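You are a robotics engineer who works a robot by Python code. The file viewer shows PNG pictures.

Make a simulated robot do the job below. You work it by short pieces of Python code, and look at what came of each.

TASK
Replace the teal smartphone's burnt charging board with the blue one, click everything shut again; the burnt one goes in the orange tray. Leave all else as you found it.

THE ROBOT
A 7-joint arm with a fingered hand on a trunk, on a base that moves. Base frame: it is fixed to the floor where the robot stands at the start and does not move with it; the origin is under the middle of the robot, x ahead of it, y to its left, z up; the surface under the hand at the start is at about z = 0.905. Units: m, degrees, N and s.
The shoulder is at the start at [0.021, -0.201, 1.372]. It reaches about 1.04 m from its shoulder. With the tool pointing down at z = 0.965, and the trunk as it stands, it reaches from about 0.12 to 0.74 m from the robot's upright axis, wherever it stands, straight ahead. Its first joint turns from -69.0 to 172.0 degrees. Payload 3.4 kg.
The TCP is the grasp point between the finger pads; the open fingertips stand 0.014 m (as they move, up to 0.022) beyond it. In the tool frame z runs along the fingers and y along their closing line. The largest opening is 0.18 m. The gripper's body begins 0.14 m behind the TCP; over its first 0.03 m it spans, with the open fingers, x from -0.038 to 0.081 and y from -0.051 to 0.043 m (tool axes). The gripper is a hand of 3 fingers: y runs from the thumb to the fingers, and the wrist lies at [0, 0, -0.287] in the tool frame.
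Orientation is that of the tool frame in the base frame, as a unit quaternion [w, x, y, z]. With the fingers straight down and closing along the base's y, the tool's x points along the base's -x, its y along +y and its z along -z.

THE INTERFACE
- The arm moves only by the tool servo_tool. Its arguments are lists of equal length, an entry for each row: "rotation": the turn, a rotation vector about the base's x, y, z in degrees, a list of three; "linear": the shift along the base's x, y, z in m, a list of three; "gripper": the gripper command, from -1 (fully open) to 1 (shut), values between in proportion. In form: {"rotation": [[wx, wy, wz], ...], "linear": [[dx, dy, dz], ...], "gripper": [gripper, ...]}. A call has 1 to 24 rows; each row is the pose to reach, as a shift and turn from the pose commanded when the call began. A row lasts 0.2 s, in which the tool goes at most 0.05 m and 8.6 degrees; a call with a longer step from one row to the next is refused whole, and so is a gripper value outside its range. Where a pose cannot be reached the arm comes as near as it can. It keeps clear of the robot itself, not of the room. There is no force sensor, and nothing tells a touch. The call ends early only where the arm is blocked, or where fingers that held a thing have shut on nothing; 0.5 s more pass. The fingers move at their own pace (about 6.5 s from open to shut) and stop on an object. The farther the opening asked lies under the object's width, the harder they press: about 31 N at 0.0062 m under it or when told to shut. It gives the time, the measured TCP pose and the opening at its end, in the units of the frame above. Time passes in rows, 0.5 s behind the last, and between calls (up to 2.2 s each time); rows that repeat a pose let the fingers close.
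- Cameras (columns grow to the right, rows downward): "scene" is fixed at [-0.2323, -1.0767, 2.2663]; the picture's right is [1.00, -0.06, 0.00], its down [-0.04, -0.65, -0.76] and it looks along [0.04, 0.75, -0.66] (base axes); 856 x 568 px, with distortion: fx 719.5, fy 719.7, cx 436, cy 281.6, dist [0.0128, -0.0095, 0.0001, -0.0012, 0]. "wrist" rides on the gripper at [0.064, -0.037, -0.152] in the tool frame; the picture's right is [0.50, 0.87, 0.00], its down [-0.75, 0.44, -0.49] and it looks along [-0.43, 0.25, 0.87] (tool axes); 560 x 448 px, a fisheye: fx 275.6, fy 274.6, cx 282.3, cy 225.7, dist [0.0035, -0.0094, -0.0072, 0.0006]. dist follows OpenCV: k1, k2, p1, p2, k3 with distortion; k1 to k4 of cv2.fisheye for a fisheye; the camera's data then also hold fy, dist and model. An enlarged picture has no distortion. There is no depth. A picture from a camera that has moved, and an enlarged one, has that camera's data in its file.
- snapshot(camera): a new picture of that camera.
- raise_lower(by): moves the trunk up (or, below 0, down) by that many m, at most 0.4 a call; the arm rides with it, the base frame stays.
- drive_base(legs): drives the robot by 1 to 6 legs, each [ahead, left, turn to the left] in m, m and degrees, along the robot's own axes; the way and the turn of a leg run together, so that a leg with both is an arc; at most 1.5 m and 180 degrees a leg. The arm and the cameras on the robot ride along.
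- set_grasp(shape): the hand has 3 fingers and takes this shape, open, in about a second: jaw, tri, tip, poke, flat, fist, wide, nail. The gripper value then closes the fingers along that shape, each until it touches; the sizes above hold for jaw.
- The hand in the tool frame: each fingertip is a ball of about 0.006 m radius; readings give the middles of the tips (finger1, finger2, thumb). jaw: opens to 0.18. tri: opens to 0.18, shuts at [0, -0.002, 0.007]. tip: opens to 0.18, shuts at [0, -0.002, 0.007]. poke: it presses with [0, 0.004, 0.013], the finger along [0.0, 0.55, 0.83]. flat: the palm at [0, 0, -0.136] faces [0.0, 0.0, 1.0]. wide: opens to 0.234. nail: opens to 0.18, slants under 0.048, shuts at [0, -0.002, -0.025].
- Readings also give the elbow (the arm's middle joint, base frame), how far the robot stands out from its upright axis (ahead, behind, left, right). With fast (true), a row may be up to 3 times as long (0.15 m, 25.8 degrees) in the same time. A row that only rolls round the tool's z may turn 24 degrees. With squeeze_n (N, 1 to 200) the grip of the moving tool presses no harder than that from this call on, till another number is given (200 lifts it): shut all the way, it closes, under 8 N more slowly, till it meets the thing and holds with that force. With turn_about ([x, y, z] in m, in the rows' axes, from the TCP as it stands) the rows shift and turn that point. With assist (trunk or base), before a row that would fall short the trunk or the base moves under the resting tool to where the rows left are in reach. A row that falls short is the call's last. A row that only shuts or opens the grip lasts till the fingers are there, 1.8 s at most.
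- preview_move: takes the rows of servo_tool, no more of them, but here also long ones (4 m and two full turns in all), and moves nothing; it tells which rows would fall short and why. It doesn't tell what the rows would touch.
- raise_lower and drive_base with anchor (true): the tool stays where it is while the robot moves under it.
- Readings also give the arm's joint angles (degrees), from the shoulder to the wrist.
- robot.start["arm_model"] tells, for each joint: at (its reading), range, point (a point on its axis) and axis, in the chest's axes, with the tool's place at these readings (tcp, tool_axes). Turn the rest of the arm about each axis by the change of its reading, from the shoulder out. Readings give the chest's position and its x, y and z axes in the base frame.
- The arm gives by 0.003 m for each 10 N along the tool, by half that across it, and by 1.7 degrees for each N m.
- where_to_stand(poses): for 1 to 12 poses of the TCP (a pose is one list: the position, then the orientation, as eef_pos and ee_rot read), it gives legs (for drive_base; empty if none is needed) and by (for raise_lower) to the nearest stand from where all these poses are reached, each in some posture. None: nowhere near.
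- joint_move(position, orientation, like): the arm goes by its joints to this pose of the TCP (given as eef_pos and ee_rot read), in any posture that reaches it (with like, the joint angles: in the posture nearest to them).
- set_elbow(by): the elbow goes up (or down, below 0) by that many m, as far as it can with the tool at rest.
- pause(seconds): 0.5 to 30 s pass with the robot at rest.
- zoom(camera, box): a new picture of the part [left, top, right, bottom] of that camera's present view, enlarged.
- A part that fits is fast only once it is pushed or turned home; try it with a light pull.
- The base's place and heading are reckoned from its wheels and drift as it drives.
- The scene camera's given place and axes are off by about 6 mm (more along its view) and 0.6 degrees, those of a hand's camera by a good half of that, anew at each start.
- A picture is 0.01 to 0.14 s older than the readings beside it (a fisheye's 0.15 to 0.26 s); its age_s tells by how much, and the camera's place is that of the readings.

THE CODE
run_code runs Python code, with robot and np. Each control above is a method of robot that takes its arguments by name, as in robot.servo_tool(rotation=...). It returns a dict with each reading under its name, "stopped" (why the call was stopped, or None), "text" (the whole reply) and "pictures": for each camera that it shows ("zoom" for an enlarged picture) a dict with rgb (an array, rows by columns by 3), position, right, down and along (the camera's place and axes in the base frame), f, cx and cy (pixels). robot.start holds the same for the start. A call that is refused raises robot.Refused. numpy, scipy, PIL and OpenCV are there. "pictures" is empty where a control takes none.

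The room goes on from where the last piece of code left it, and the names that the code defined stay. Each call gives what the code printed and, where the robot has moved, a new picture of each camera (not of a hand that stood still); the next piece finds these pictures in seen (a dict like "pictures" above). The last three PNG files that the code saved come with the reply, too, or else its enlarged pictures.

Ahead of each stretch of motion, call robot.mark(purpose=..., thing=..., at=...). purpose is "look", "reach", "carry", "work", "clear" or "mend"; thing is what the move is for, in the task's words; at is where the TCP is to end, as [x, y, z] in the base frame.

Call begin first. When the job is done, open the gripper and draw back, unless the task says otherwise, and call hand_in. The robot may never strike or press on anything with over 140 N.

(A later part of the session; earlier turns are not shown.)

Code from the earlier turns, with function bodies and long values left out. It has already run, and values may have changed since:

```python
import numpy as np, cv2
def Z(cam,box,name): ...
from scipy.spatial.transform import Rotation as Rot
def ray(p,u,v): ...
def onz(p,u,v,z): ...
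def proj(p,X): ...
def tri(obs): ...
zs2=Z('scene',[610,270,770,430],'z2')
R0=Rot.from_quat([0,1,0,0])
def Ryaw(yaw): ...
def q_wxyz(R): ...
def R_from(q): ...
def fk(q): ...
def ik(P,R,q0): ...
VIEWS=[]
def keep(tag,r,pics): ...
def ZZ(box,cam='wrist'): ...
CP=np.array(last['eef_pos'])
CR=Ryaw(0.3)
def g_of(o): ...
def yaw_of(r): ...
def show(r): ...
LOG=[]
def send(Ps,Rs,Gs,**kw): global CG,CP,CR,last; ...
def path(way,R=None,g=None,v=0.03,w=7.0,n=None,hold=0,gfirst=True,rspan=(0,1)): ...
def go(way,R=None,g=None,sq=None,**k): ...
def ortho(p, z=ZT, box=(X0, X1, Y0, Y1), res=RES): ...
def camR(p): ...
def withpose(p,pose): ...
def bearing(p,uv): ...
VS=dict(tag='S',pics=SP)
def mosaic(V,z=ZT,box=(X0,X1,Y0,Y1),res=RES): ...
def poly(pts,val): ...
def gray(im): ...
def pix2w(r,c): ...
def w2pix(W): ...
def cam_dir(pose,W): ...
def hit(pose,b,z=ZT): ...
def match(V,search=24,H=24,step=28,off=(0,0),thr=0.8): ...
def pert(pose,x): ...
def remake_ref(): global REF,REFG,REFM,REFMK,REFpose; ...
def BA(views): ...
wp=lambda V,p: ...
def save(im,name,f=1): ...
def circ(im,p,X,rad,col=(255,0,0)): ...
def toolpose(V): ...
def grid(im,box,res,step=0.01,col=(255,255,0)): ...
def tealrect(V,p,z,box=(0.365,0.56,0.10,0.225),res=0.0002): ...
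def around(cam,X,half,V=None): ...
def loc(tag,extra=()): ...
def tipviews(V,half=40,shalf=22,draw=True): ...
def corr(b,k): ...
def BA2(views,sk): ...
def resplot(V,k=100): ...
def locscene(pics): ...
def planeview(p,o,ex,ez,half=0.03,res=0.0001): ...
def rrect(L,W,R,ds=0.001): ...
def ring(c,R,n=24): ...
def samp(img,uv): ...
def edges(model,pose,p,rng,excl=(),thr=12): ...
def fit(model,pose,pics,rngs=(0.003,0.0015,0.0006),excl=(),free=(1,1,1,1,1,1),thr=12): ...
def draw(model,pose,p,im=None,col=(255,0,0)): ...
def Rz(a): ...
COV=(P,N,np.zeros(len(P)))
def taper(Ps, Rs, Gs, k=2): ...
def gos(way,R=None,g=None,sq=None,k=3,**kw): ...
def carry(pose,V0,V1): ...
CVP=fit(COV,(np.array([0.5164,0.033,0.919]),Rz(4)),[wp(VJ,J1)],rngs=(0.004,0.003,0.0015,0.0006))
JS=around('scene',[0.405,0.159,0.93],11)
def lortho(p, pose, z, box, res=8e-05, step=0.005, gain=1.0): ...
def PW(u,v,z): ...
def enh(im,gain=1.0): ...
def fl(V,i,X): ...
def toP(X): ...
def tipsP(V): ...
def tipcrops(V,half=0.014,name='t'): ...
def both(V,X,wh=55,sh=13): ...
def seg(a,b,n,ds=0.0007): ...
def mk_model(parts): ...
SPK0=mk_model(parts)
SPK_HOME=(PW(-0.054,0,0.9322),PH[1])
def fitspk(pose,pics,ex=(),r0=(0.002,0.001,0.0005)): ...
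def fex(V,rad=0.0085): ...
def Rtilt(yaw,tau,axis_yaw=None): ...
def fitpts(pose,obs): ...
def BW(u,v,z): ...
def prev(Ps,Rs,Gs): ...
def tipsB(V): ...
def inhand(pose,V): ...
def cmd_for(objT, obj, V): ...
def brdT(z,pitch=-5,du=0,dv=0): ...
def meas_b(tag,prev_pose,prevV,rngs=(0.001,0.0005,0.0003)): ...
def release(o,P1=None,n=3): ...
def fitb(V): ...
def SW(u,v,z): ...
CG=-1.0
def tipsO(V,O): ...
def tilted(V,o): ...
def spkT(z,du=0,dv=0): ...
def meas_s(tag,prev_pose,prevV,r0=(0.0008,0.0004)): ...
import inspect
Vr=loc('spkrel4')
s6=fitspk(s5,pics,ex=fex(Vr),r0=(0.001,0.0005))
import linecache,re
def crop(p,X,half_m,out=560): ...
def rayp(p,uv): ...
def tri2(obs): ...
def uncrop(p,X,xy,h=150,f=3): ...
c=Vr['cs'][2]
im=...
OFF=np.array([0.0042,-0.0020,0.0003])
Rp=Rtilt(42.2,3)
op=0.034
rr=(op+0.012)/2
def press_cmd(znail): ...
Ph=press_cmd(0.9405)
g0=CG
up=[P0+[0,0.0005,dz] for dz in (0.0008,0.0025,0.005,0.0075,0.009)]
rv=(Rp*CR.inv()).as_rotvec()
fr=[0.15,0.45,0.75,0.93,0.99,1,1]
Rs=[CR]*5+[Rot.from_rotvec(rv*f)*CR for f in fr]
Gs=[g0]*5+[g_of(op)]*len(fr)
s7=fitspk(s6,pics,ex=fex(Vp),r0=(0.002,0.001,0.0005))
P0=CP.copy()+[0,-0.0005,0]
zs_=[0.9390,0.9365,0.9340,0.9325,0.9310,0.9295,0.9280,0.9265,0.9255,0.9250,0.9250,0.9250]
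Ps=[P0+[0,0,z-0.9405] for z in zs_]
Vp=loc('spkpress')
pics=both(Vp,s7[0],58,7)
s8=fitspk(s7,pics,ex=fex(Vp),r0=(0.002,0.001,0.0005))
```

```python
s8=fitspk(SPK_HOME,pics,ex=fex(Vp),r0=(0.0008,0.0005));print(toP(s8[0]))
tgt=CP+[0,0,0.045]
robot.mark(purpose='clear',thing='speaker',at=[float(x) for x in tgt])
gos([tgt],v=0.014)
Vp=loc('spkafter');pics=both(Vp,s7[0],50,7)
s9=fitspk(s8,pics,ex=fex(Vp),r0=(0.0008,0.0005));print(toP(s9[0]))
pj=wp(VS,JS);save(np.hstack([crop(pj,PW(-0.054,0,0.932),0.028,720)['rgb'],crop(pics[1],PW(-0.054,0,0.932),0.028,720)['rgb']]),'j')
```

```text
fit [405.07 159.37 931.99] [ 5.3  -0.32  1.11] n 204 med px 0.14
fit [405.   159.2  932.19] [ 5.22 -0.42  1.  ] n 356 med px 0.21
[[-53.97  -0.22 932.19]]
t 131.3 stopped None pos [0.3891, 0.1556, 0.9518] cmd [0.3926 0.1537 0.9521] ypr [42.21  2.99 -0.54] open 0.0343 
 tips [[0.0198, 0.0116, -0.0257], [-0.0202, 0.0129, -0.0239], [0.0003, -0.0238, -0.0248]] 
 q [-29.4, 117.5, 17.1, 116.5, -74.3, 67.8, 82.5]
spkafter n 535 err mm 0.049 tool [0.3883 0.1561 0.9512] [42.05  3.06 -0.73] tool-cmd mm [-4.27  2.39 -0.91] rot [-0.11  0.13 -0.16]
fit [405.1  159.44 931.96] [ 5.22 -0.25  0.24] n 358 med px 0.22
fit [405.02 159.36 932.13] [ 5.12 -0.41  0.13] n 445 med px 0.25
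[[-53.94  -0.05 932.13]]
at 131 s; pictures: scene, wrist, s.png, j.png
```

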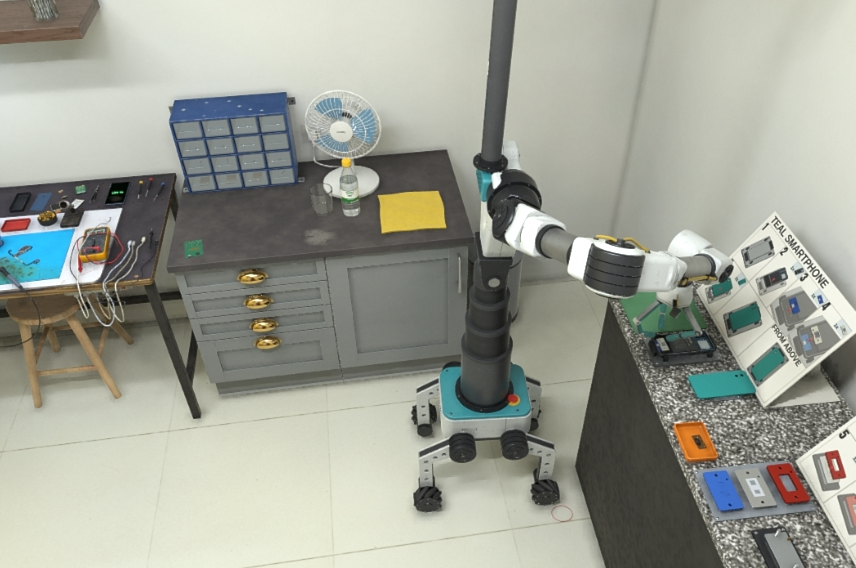

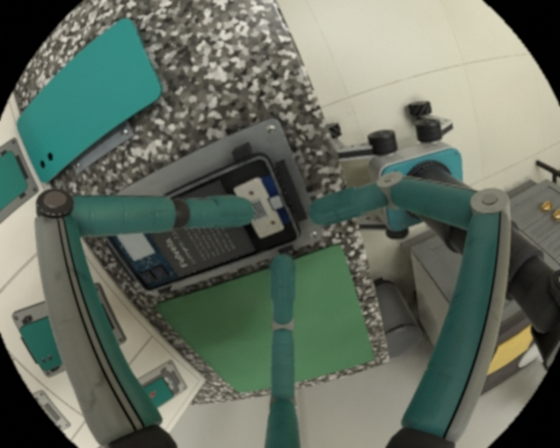

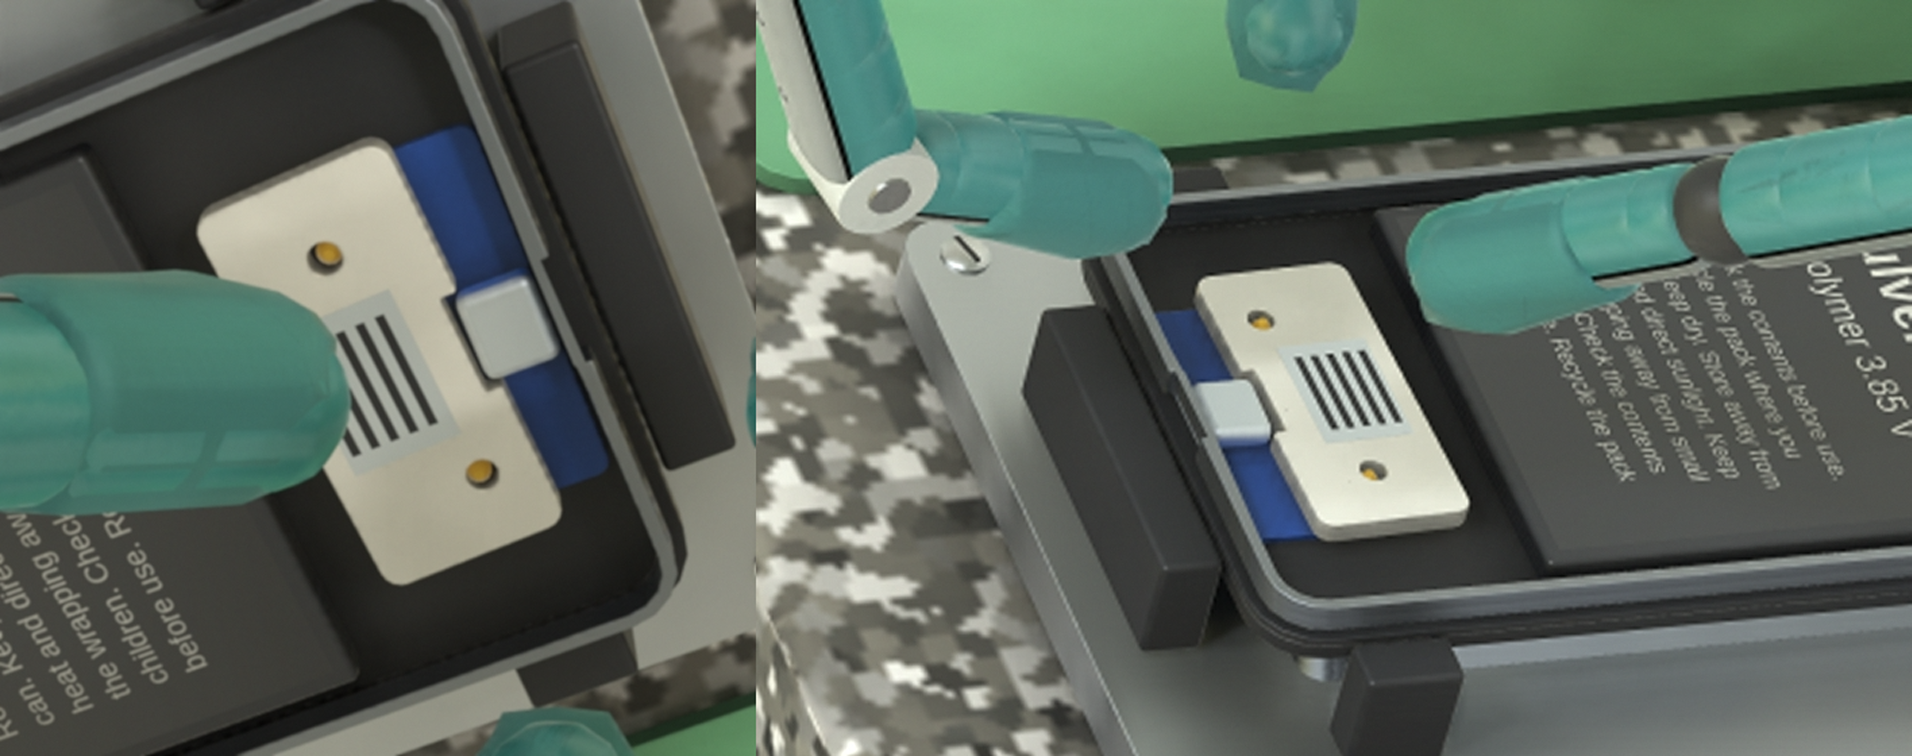

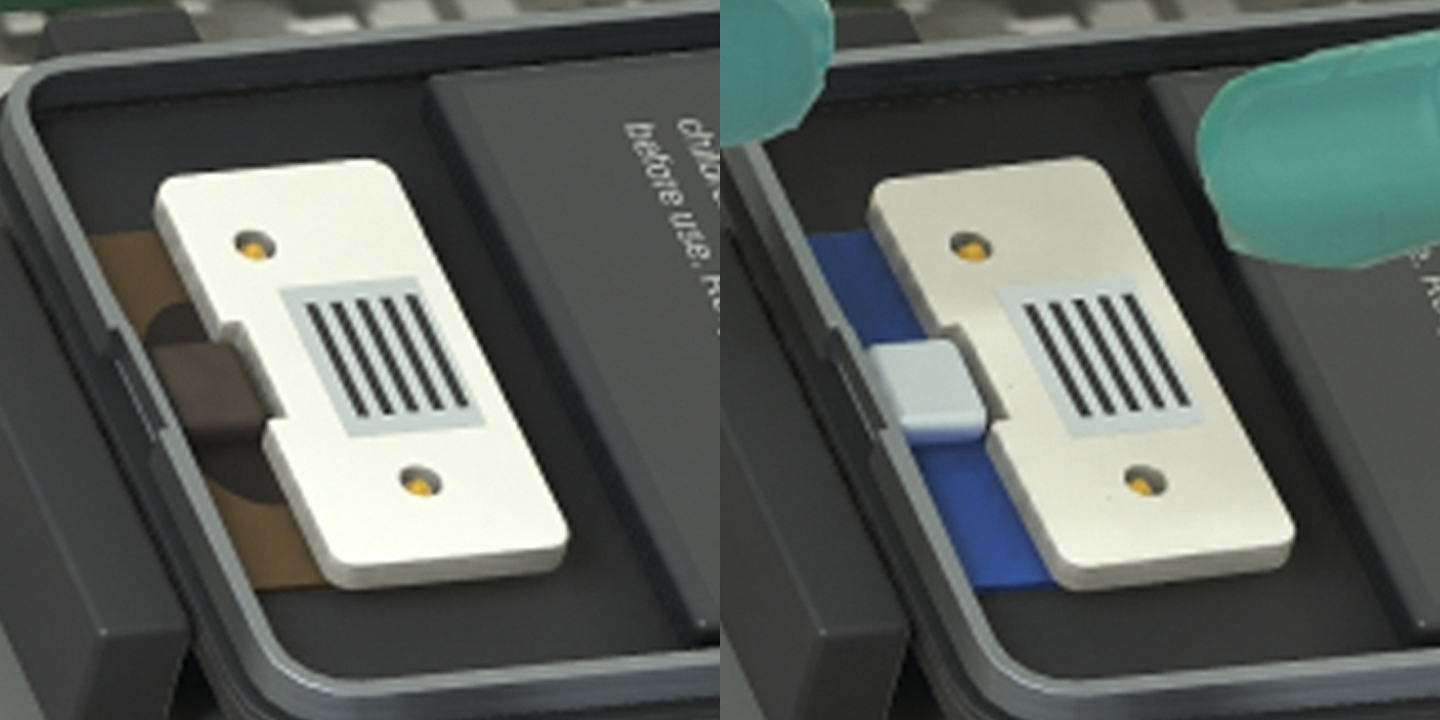

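```python
for l in LOG[:22]: print(l[0].round(4),(l[1]*R0.inv()).as_euler('zyx',degrees=True).round(1),l[2])
for V in VIEWS[:16]:
    if 'tool' in V: print(V.get('tag'),V['tool'][0].round(4),tipsP(V).tolist())
    else: print(V.get('tag'),list(V.keys()))
b=around('scene',CVP[0],26);save(b['rgb'],'sc',1.5)
a=ZZ([0,0,190,200]);save(a['rgb'],'w',1.6)
c=ZZ([690,200,856,410],'scene');save(c['rgb'],'sheet',1.5)
print(CVP[0],CVP[1].as_euler('ZYX',degrees=True))
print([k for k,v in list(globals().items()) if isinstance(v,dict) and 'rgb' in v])
```

```text
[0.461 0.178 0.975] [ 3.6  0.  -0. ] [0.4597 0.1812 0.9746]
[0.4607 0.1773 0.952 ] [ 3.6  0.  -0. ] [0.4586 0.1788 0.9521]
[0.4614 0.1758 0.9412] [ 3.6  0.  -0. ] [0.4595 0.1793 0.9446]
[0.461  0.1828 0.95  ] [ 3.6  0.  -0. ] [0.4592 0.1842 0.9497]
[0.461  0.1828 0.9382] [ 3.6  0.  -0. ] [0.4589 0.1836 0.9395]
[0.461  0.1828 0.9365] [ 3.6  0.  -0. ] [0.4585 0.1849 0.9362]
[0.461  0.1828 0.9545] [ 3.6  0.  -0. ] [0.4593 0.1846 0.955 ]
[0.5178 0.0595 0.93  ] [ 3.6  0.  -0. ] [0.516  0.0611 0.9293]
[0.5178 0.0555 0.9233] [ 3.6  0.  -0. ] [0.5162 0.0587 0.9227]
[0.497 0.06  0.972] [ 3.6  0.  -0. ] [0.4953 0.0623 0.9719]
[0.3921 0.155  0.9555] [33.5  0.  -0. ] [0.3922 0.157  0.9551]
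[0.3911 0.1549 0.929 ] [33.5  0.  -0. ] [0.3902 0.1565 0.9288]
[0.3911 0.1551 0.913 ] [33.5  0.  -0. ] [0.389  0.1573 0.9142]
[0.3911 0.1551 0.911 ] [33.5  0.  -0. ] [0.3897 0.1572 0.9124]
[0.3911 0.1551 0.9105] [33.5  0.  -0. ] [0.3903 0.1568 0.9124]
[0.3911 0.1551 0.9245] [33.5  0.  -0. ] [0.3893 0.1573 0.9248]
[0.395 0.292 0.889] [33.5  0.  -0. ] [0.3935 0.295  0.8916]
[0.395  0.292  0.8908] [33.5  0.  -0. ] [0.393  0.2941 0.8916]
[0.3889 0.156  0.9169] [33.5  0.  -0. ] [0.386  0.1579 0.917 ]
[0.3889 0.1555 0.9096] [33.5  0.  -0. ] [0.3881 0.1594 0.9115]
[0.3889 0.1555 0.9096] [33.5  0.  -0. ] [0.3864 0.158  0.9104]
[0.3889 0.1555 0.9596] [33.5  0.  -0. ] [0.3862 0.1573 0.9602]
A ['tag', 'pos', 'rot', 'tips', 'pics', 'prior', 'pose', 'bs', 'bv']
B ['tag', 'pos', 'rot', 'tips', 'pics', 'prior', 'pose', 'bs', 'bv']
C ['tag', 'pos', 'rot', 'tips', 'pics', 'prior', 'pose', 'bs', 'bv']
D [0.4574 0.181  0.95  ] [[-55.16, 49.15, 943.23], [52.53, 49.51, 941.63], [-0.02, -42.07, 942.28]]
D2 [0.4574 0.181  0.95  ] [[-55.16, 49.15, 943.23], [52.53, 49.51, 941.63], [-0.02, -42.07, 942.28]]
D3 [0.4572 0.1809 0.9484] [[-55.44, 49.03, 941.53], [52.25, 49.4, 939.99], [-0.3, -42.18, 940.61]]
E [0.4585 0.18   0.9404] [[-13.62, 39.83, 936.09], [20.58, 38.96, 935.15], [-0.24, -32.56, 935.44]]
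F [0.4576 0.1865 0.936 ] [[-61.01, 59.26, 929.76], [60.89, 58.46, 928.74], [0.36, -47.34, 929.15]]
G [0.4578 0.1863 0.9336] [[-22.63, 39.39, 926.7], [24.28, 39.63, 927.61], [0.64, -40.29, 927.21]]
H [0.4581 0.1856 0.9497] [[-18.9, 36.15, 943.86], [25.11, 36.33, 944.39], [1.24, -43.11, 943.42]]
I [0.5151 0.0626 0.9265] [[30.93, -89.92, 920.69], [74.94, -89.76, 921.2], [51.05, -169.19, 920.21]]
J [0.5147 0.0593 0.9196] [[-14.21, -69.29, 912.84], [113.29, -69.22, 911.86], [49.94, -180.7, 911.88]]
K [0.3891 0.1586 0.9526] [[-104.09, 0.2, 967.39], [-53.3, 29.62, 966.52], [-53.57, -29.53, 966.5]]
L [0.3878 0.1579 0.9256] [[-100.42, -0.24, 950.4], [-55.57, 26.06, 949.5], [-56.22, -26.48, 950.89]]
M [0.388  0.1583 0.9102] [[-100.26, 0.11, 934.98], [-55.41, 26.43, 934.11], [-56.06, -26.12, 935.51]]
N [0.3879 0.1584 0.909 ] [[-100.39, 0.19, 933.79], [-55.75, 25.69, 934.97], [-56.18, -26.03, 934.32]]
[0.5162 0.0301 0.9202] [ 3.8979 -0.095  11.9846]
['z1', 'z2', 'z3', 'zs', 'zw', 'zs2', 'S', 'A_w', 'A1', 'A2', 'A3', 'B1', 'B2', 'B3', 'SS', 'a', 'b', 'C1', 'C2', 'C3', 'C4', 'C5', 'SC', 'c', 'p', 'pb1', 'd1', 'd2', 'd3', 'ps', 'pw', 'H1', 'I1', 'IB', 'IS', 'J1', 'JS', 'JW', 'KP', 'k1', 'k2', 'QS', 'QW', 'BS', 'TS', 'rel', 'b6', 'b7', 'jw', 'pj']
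at 131 s; pictures: sc.png, w.png, sheet.png
```

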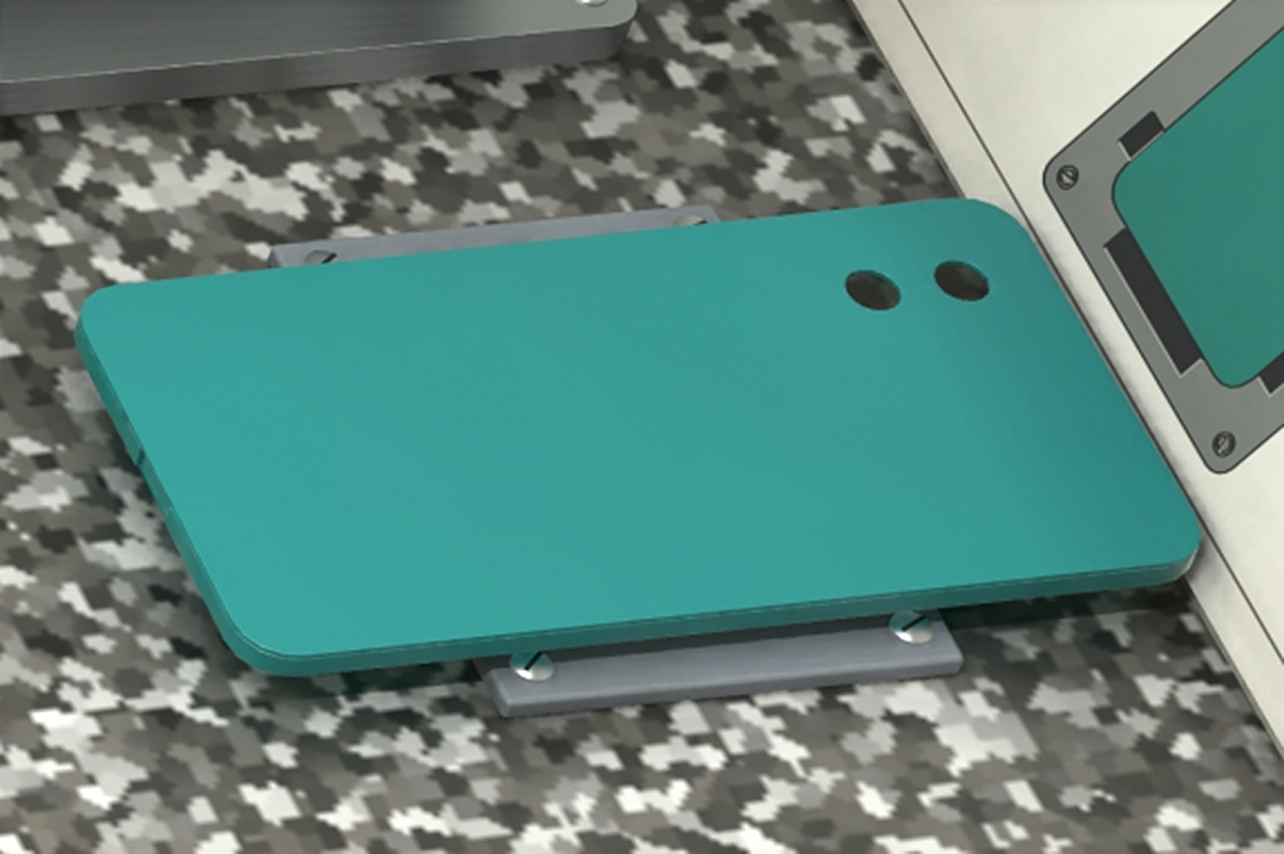

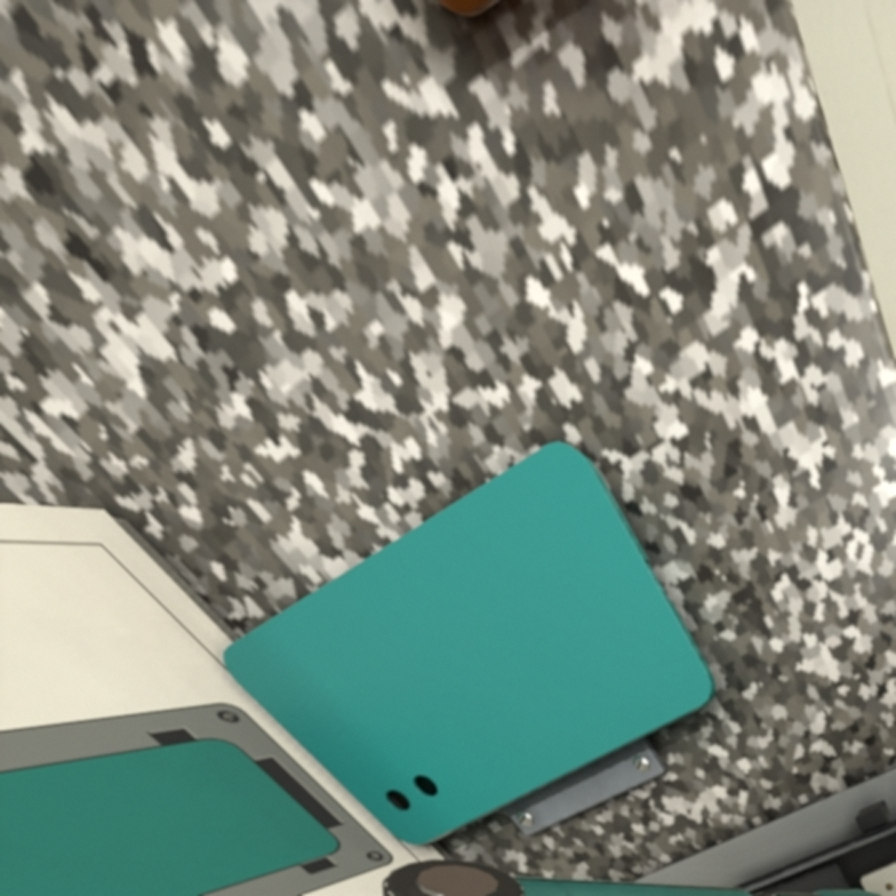

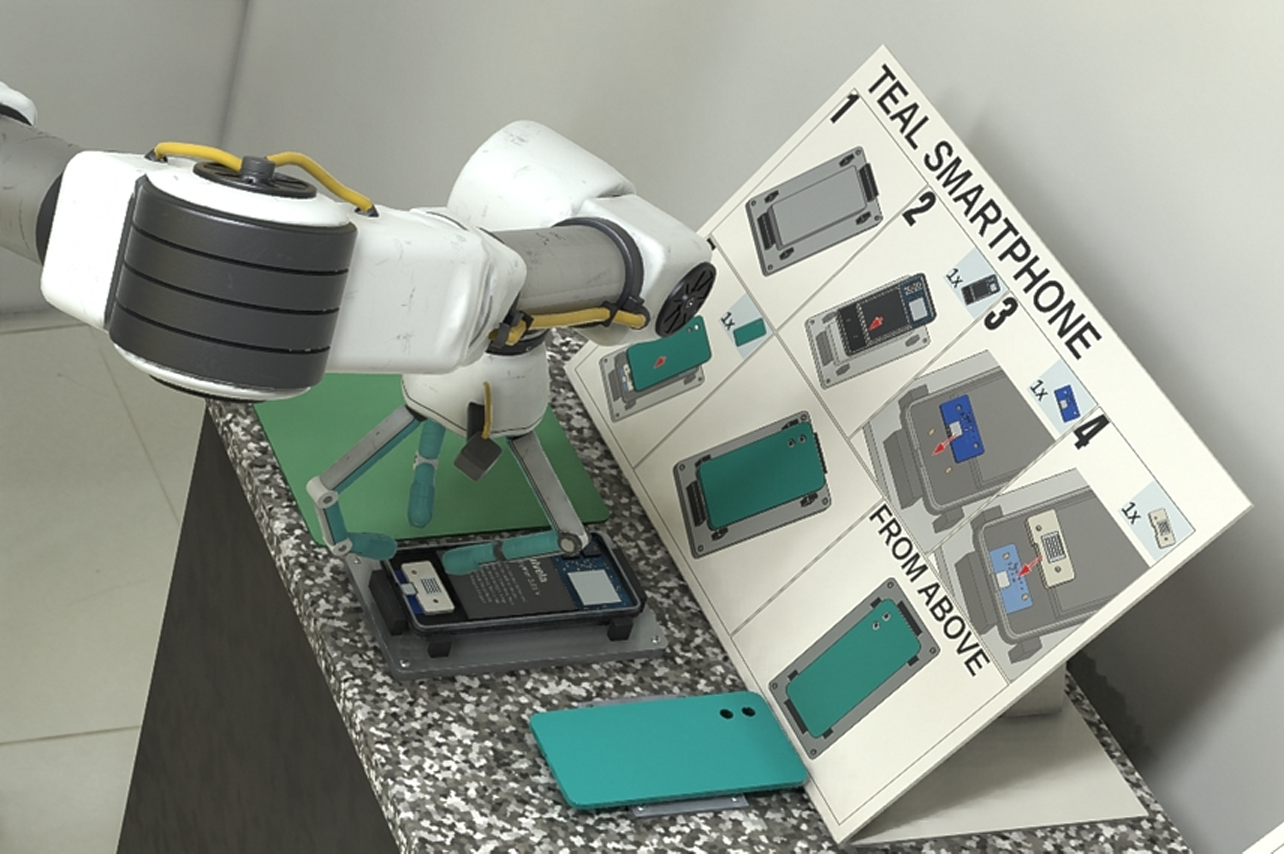

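```python
Xs=np.array([0.516,0.036,0.912])
ims=[]
for k in ['z1','z2','z3','zs','zs2','S','SS','SC','IS','JS']:
    p=globals()[k]
    if np.linalg.norm(np.array(p['position'])-[-0.2323,-1.0767,2.2663])<0.05:
        q=wp(VS,p);u,v=proj(q,Xs)[0];print(k,round(p['f']),u,v)
        if 30<u<820 and 30<v<540: ims.append(crop(q,Xs,0.07,500)['rgb'])
for V in VIEWS[:9]:
    best=None
    for p in V['pics']:
        if 'dist' in p and p['dist'] is not None and p['f']<300: continue
        q=wp(V,p);u,v=proj(q,Xs)[0]
        if 0<u<p['rgb'].shape[1] and 0<v<p['rgb'].shape[0] and (Xs-q['position'])@q['along']>0:
            m=min(u,v,p['rgb'].shape[1]-u,p['rgb'].shape[0]-v)
            if best is None or m>best[0]: best=(m,q)
    if best: print(V['tag'],best[0]);ims.append(crop(best[1],Xs,0.07,500)['rgb'])
ims=ims[:12]
while len(ims)%4: ims.append(np.zeros_like(ims[0]))
save(np.vstack([np.hstack(ims[i:i+4]) for i in range(0,len(ims),4)]),'st')
```

```text
z1 4822 -143.70324651794385 731.5522535439283
z2 3790 220.28289734090708 801.5251859954592
zs 5845 715.7118514665117 643.5533827746573
zs2 2560 536.2443173842481 406.0019657849242
S 720 720.4938698474677 384.31367490577804
SS 8225 861.2984111096521 692.9246846607889
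SC 4995 673.8276006090725 653.5993157691854
JS 11269 1334.119278135539 900.392594043961
A 112.98301399933285
B 137.13578065666513
C 166.33384747681282
D 222.9933681125239
D2 222.99370883221752
D3 225.1796420574202
E 228.32946905387053
F 223.42200686830859
G 225.031161387236
at 131 s; pictures: st.png
```

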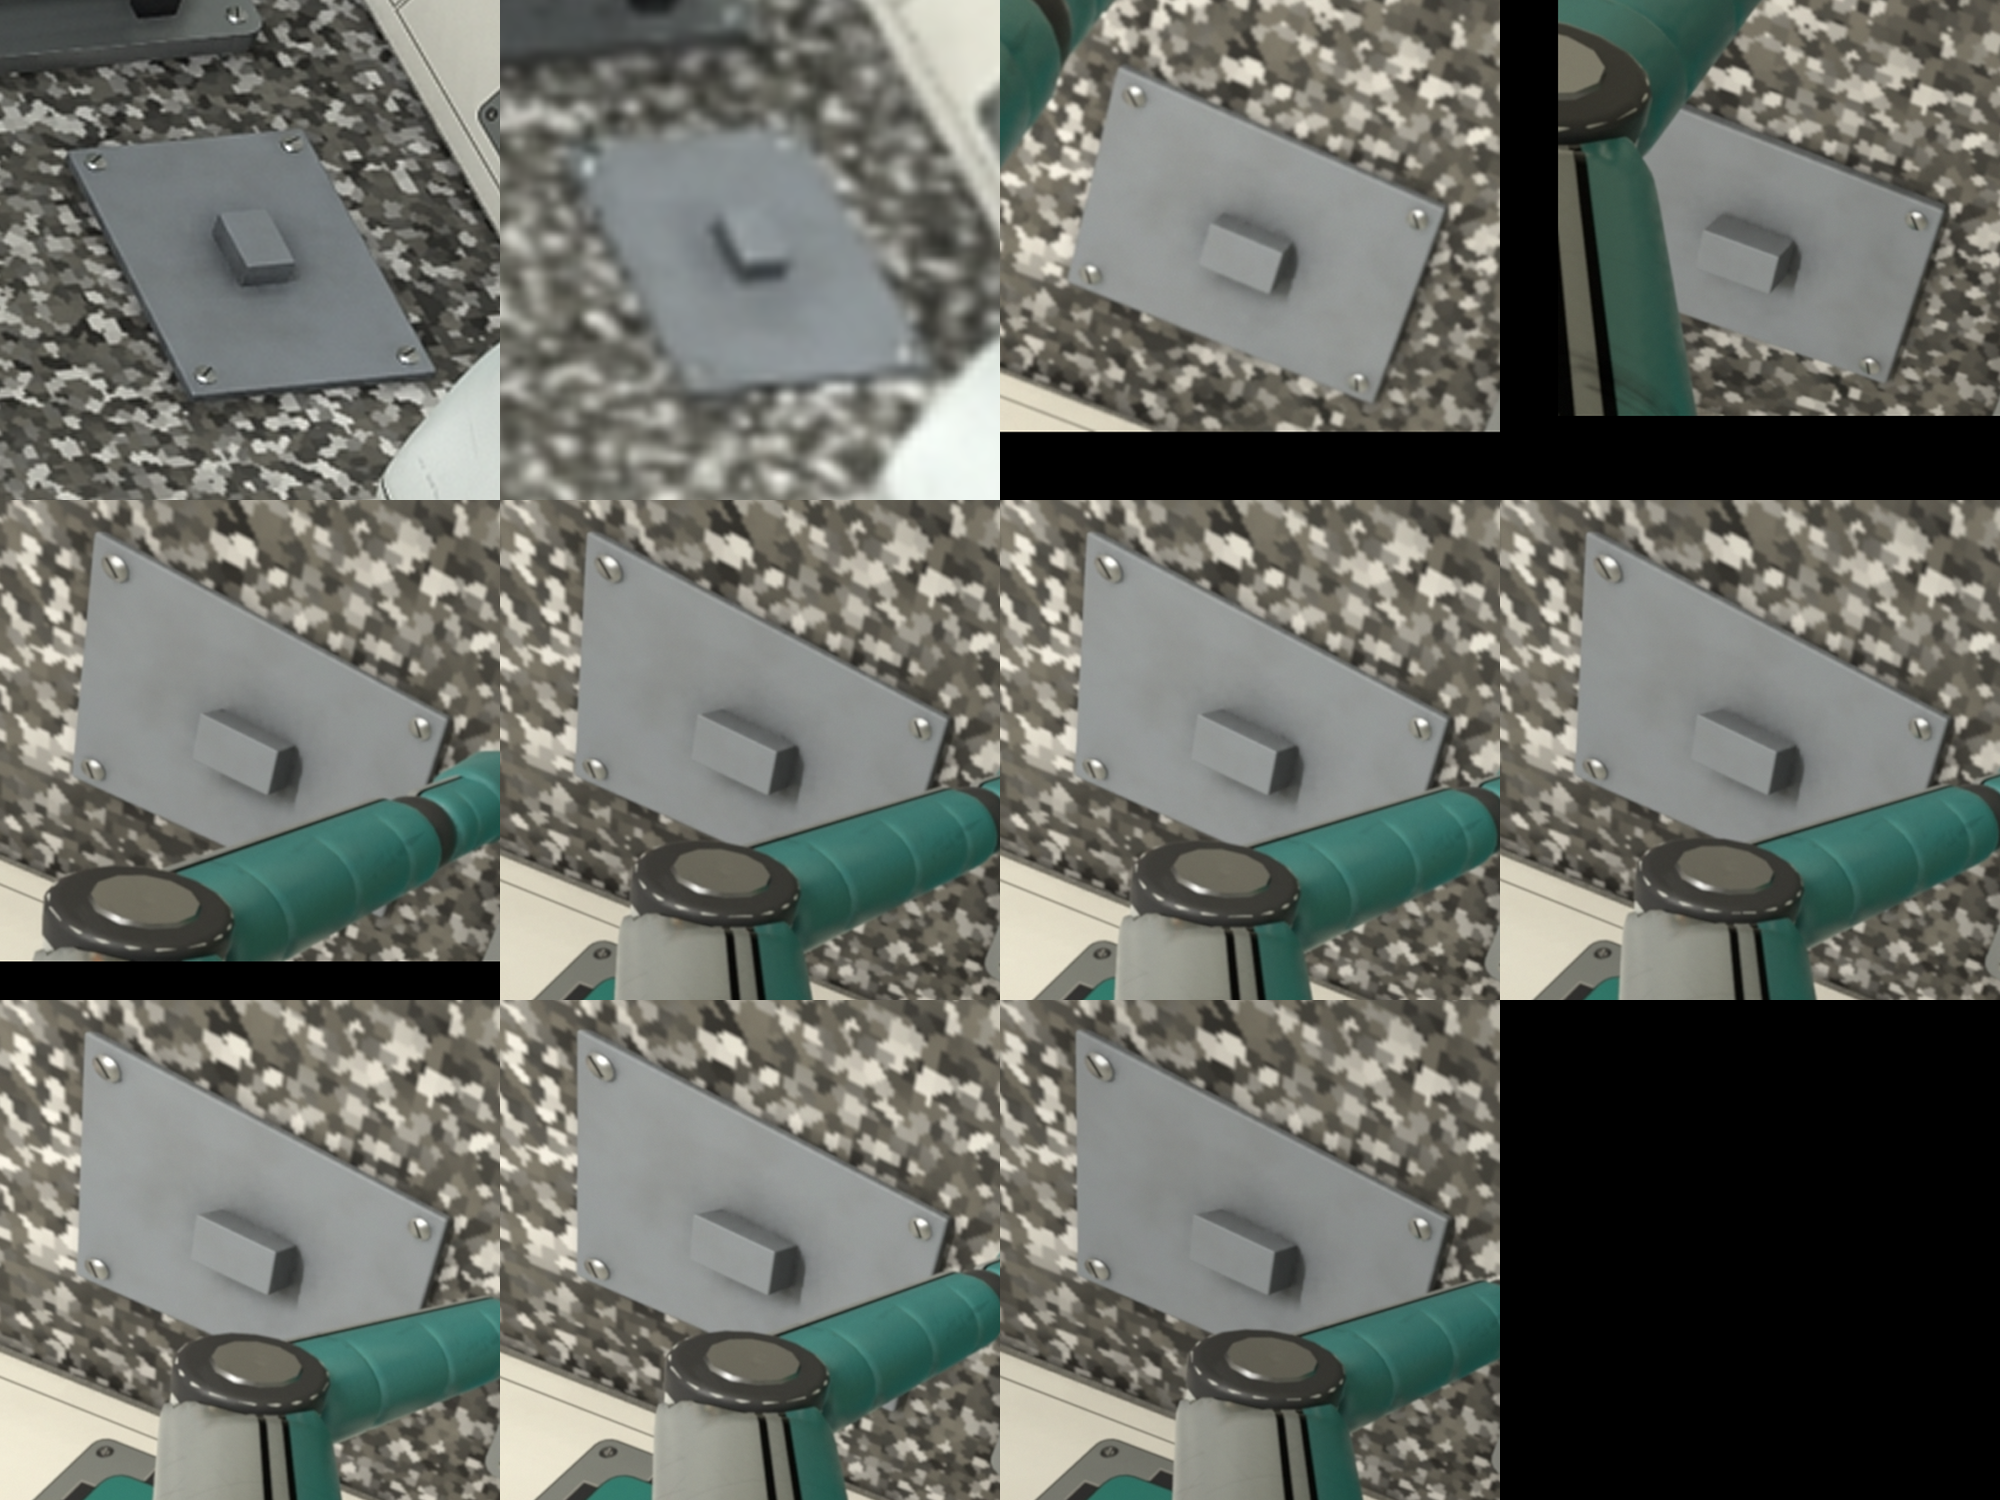

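```python
def bestpic(V,X):
    best=None
    for p in V['pics']:
        if p['f']<300: continue
        q=wp(V,p);u,v=proj(q,X)[0]
        if 0<u<p['rgb'].shape[1] and 0<v<p['rgb'].shape[0] and (X-q['position'])@q['along']>0:
            m=min(u,v,p['rgb'].shape[1]-u,p['rgb'].shape[0]-v)
            if best is None or m>best[0]: best=(m,q)
    return best[1]
c0=crop(wp(VS,zs2),Xs,0.07,500);cA=crop(bestpic(VIEWS[0],Xs),Xs,0.07,500)
pairs={'post -x+y':((216,213),(1288,238)),'post +x+y':((267,209),(1274,295)),'post +x-y':((294,263),(1201,262)),'post -x-y':((243,267),(1210,222)),
'plate -x+y':((70,154),(1441,208)),'plate +x+y':((301,131),(1370,403)),'plate +x-y':((433,372),(1070,280)),'plate -x-y':((192,396),(1118,68))}
for k,(u0,u1) in pairs.items():
    x,e=tri2([(c0,np.array(u0,float)),(cA,np.array(u1,float)-[1000,0])]);print(k,x.round(4),e)
def topview(p,z,x0=0.43,x1=0.61,y0=-0.03,y1=0.10,s=5000):
    xs=np.arange(x0,x1,1/s);ys=np.arange(y1,y0,-1/s);X_,Y_=np.meshgrid(xs,ys)
    uv=proj(p,np.c_[X_.ravel(),Y_.ravel(),np.full(X_.size,z)]).astype(np.float32)
    return cv2.remap(p['rgb'],uv[:,0].reshape(X_.shape),uv[:,1].reshape(X_.shape),cv2.INTER_CUBIC)
ims=[]
for p,z in ((wp(VS,zs2),0.9176),(bestpic(VIEWS[0],Xs),0.9176),(wp(VS,zs2),0.908),(bestpic(VIEWS[0],Xs),0.908)):
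    im=topview(p,z)
    for q in CVP[0]+CVP[1].apply(COV[0]): cv2.circle(im,(int((q[0]-0.43)*5000),int((0.10-q[1])*5000)),1,(255,0,0),-1)
    cv2.circle(im,(int((CVP[0][0]-0.43)*5000),int((0.10-CVP[0][1])*5000)),3,(255,0,0),-1)
    ims.append(im)
save(np.vstack([np.hstack(ims[:2]),np.hstack(ims[2:])]),'st')
pc=[wp(Vp,a),wp(VS,b)]
cv1=fit(COV,CVP,pc,rngs=(0.002,0.001,0.0005))
save(np.hstack([draw(COV,cv1,pc[0]),draw(COV,cv1,pc[1])[:560]]),'d',1.35)
```

```text
post -x+y [0.5064 0.0449 0.917 ] [array([-6.4,  2.7]), array([-2.9,  6.2])]
post +x+y [0.5236 0.0469 0.9161] [array([-0.4,  0.2]), array([-0.2,  0.4])]
post +x-y [0.5235 0.0264 0.917 ] [array([-0.8,  0.4]), array([-0.3,  0.8])]
post -x-y [0.5091 0.0253 0.9181] [array([ 1.5, -0.7]), array([ 0.7, -1.5])]
plate -x+y [0.4795 0.0773 0.9082] [array([-0.4,  0.1]), array([-0.2,  0.3])]
plate +x+y [0.5483 0.0817 0.9084] [array([ 1.1, -0.6]), array([ 0.4, -1.1])]
plate +x-y [ 0.5532 -0.0066  0.9078] [array([ 0.6, -0.3]), array([ 0.2, -0.6])]
plate -x-y [ 0.4844 -0.011   0.9083] [array([ 1.3, -0.5]), array([ 0.6, -1.3])]
fit [515.76  29.87 919.91] [ 3.59 -0.37 11.69] n 251 med px 0.36
at 131 s; pictures: st.png, d.png
```

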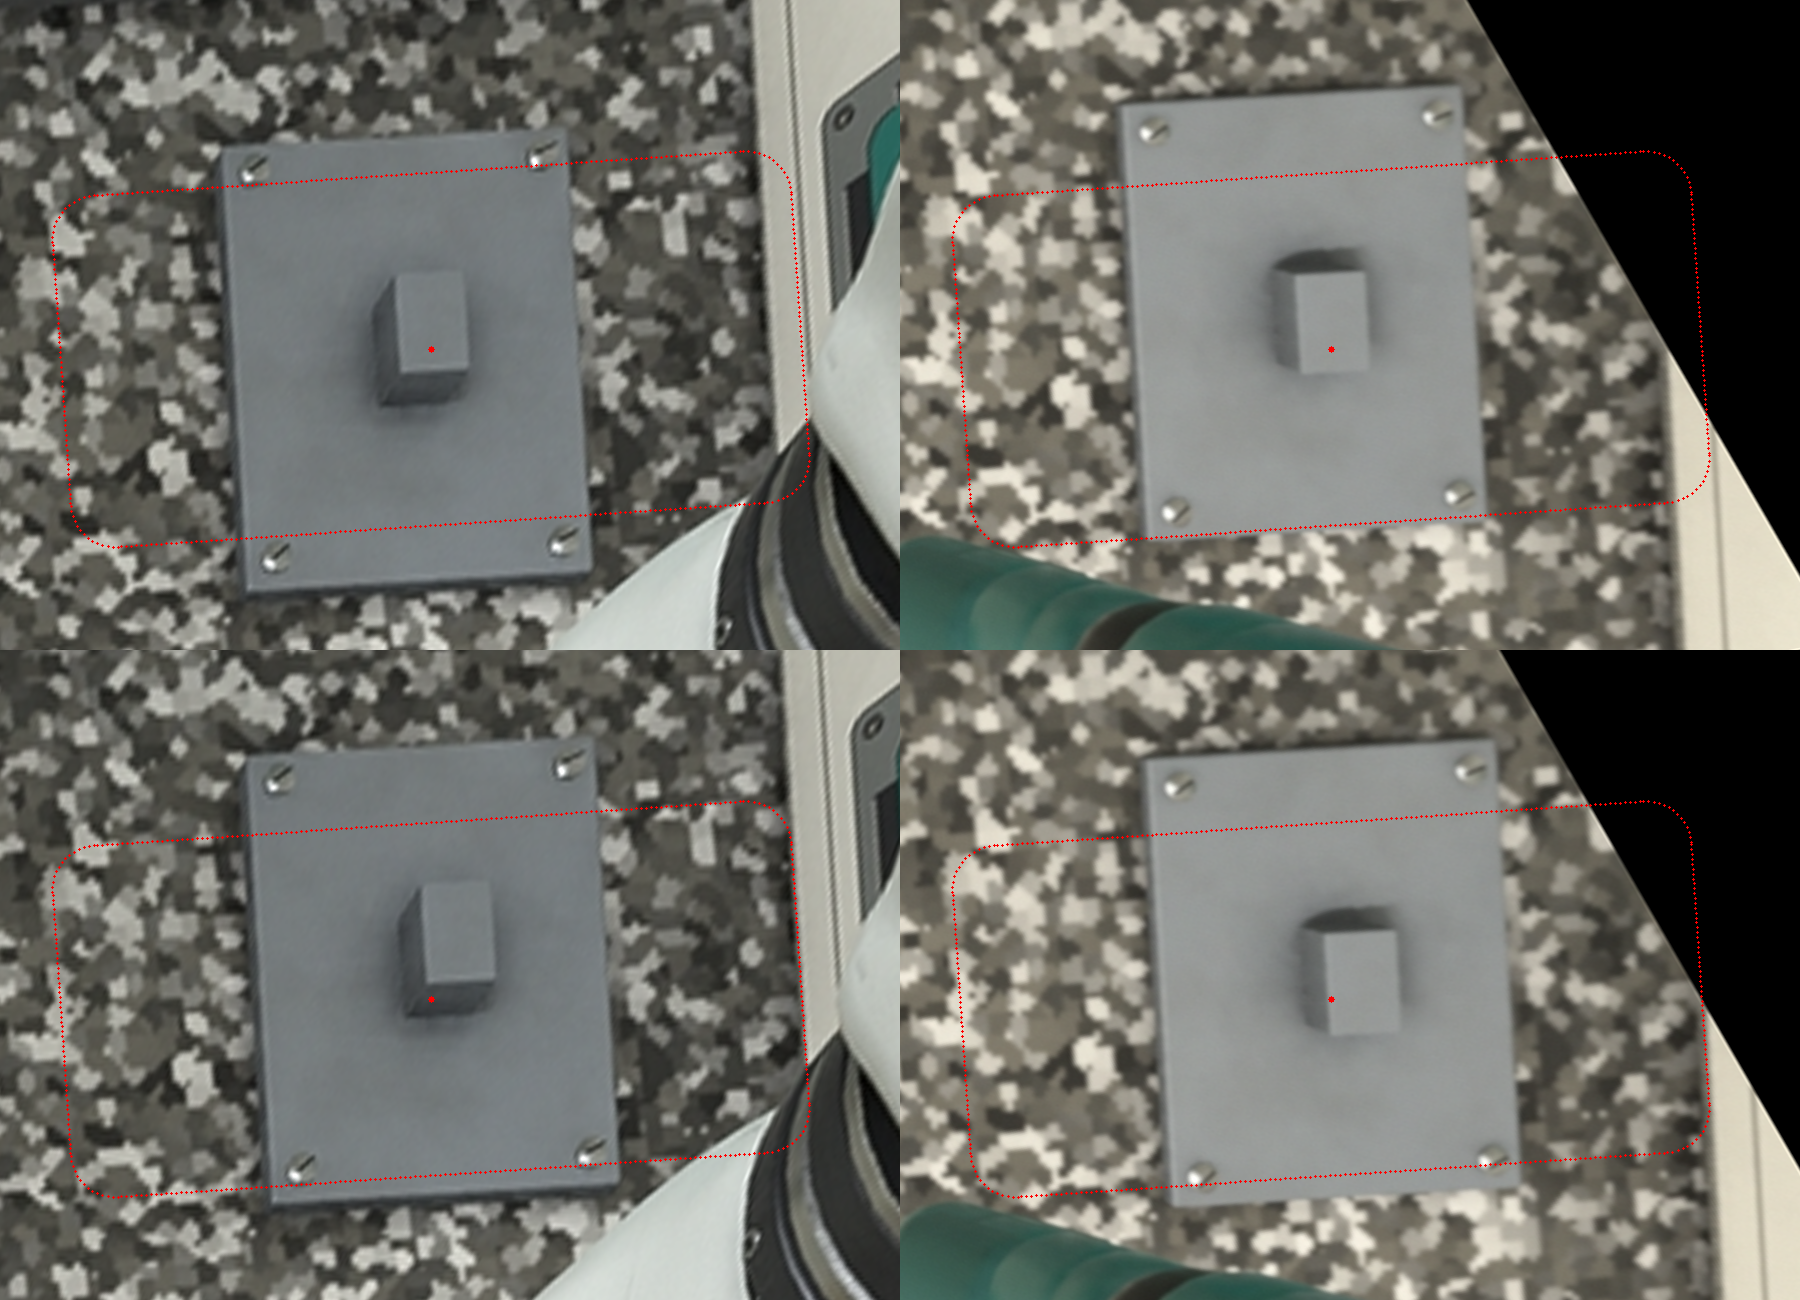

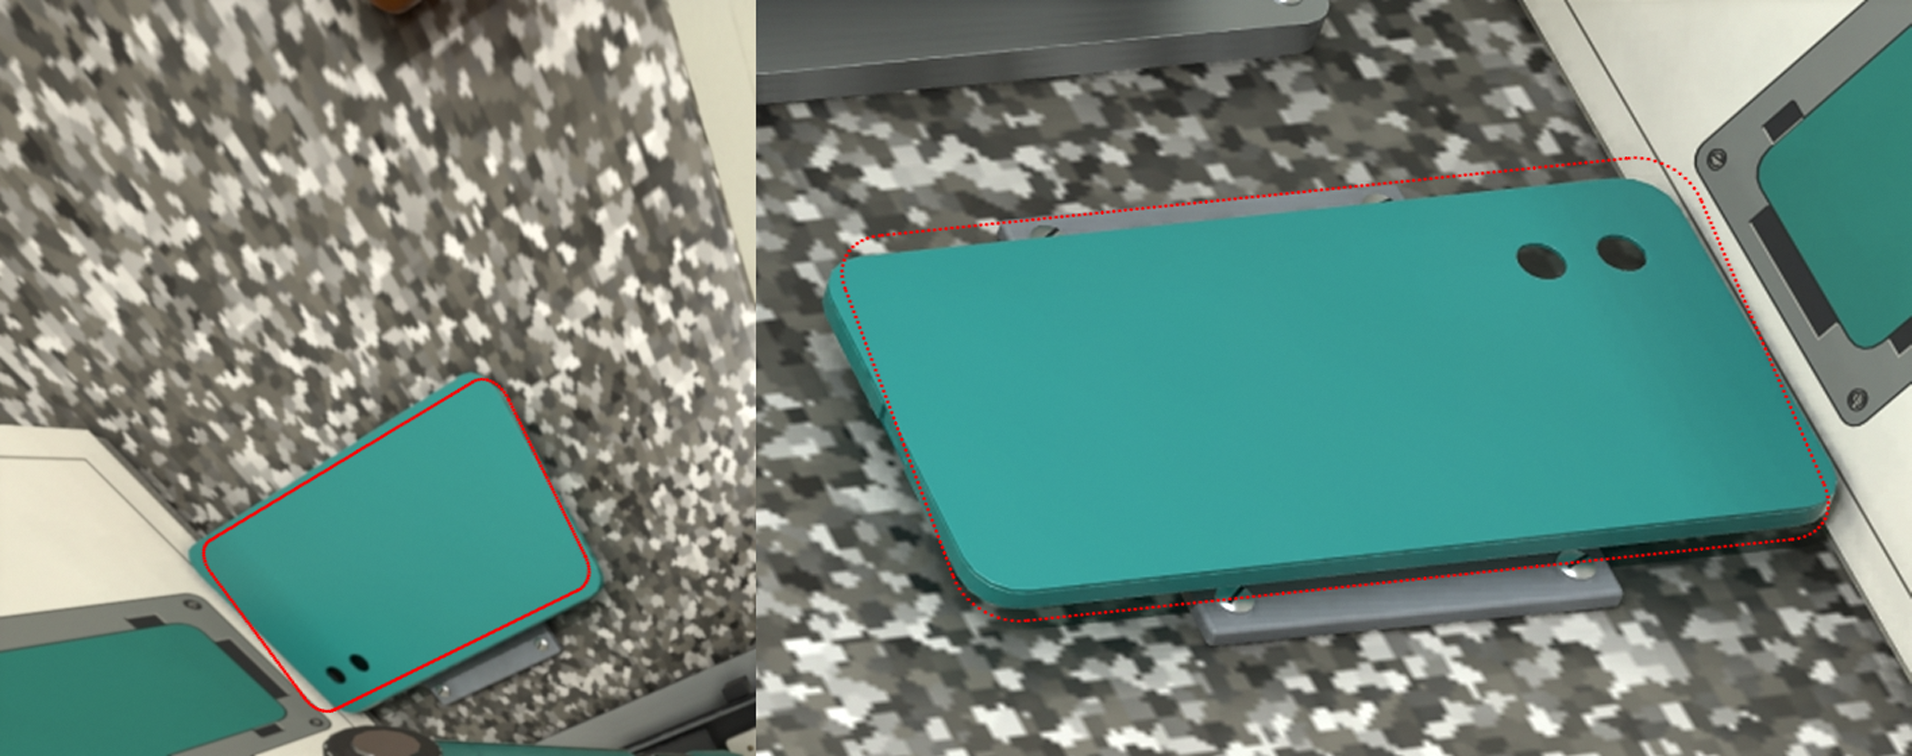

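```python
cv1=fit(COV,(np.array([0.5162,0.0305,0.919]),Rz(3.9)),pc,rngs=(0.003,0.002,0.001,0.0005))
save(np.hstack([draw(COV,cv1,pc[0]),draw(COV,cv1,pc[1])[:560]]),'d',1.35)
print(COV[0].min(0),COV[0].max(0))
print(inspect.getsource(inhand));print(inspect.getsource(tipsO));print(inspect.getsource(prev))
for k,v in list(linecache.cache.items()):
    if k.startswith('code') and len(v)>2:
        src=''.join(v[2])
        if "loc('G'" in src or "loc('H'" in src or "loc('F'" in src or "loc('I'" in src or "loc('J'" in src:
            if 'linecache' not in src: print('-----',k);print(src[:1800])
```

```text
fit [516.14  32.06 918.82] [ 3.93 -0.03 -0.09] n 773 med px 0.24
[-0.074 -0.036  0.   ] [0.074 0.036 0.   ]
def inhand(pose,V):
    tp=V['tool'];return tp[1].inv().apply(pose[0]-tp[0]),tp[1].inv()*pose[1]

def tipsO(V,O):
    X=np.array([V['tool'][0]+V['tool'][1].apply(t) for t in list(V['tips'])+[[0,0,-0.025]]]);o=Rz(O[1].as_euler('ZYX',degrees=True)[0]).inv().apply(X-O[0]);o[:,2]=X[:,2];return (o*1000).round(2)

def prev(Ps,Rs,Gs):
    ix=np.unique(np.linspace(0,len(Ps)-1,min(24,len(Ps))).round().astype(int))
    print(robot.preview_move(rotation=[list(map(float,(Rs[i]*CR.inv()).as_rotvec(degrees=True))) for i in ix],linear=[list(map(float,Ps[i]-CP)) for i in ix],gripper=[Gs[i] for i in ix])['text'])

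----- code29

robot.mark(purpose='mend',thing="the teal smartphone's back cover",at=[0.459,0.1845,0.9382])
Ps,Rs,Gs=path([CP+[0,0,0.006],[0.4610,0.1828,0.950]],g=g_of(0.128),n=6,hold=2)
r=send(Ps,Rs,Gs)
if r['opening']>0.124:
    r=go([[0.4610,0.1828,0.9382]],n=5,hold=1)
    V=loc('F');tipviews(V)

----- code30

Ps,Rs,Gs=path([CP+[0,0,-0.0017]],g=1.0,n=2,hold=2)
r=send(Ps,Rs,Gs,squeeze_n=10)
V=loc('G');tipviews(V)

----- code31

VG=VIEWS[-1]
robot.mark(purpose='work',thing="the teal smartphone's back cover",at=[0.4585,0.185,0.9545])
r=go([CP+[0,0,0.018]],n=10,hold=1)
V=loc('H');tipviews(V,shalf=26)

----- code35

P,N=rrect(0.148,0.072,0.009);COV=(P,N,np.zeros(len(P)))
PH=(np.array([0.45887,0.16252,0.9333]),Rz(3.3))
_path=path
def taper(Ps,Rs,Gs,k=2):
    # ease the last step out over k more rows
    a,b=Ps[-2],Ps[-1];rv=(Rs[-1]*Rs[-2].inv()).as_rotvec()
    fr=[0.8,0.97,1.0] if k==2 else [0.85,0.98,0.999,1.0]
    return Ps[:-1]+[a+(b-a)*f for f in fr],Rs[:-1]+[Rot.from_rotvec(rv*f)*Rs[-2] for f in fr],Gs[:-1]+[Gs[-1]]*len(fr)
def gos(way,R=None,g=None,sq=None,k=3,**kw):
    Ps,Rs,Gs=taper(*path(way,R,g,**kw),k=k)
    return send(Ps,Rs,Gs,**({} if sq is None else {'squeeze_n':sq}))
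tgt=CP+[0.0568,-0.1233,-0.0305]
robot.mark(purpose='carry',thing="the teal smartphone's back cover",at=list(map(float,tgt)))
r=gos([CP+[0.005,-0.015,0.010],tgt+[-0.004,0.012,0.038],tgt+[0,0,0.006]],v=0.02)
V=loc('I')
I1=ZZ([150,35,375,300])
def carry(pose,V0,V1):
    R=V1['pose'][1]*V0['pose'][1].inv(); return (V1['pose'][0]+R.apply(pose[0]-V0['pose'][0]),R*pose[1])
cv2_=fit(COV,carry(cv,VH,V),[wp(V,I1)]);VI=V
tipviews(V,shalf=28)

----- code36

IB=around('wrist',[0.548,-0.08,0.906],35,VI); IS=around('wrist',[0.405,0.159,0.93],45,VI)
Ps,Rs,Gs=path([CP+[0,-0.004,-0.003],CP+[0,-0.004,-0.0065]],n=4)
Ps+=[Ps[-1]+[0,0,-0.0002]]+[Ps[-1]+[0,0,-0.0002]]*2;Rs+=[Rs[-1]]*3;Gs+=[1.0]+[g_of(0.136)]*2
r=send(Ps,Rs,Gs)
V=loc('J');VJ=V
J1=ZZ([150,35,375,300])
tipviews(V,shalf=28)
at 131 s; pictures: d.png
```

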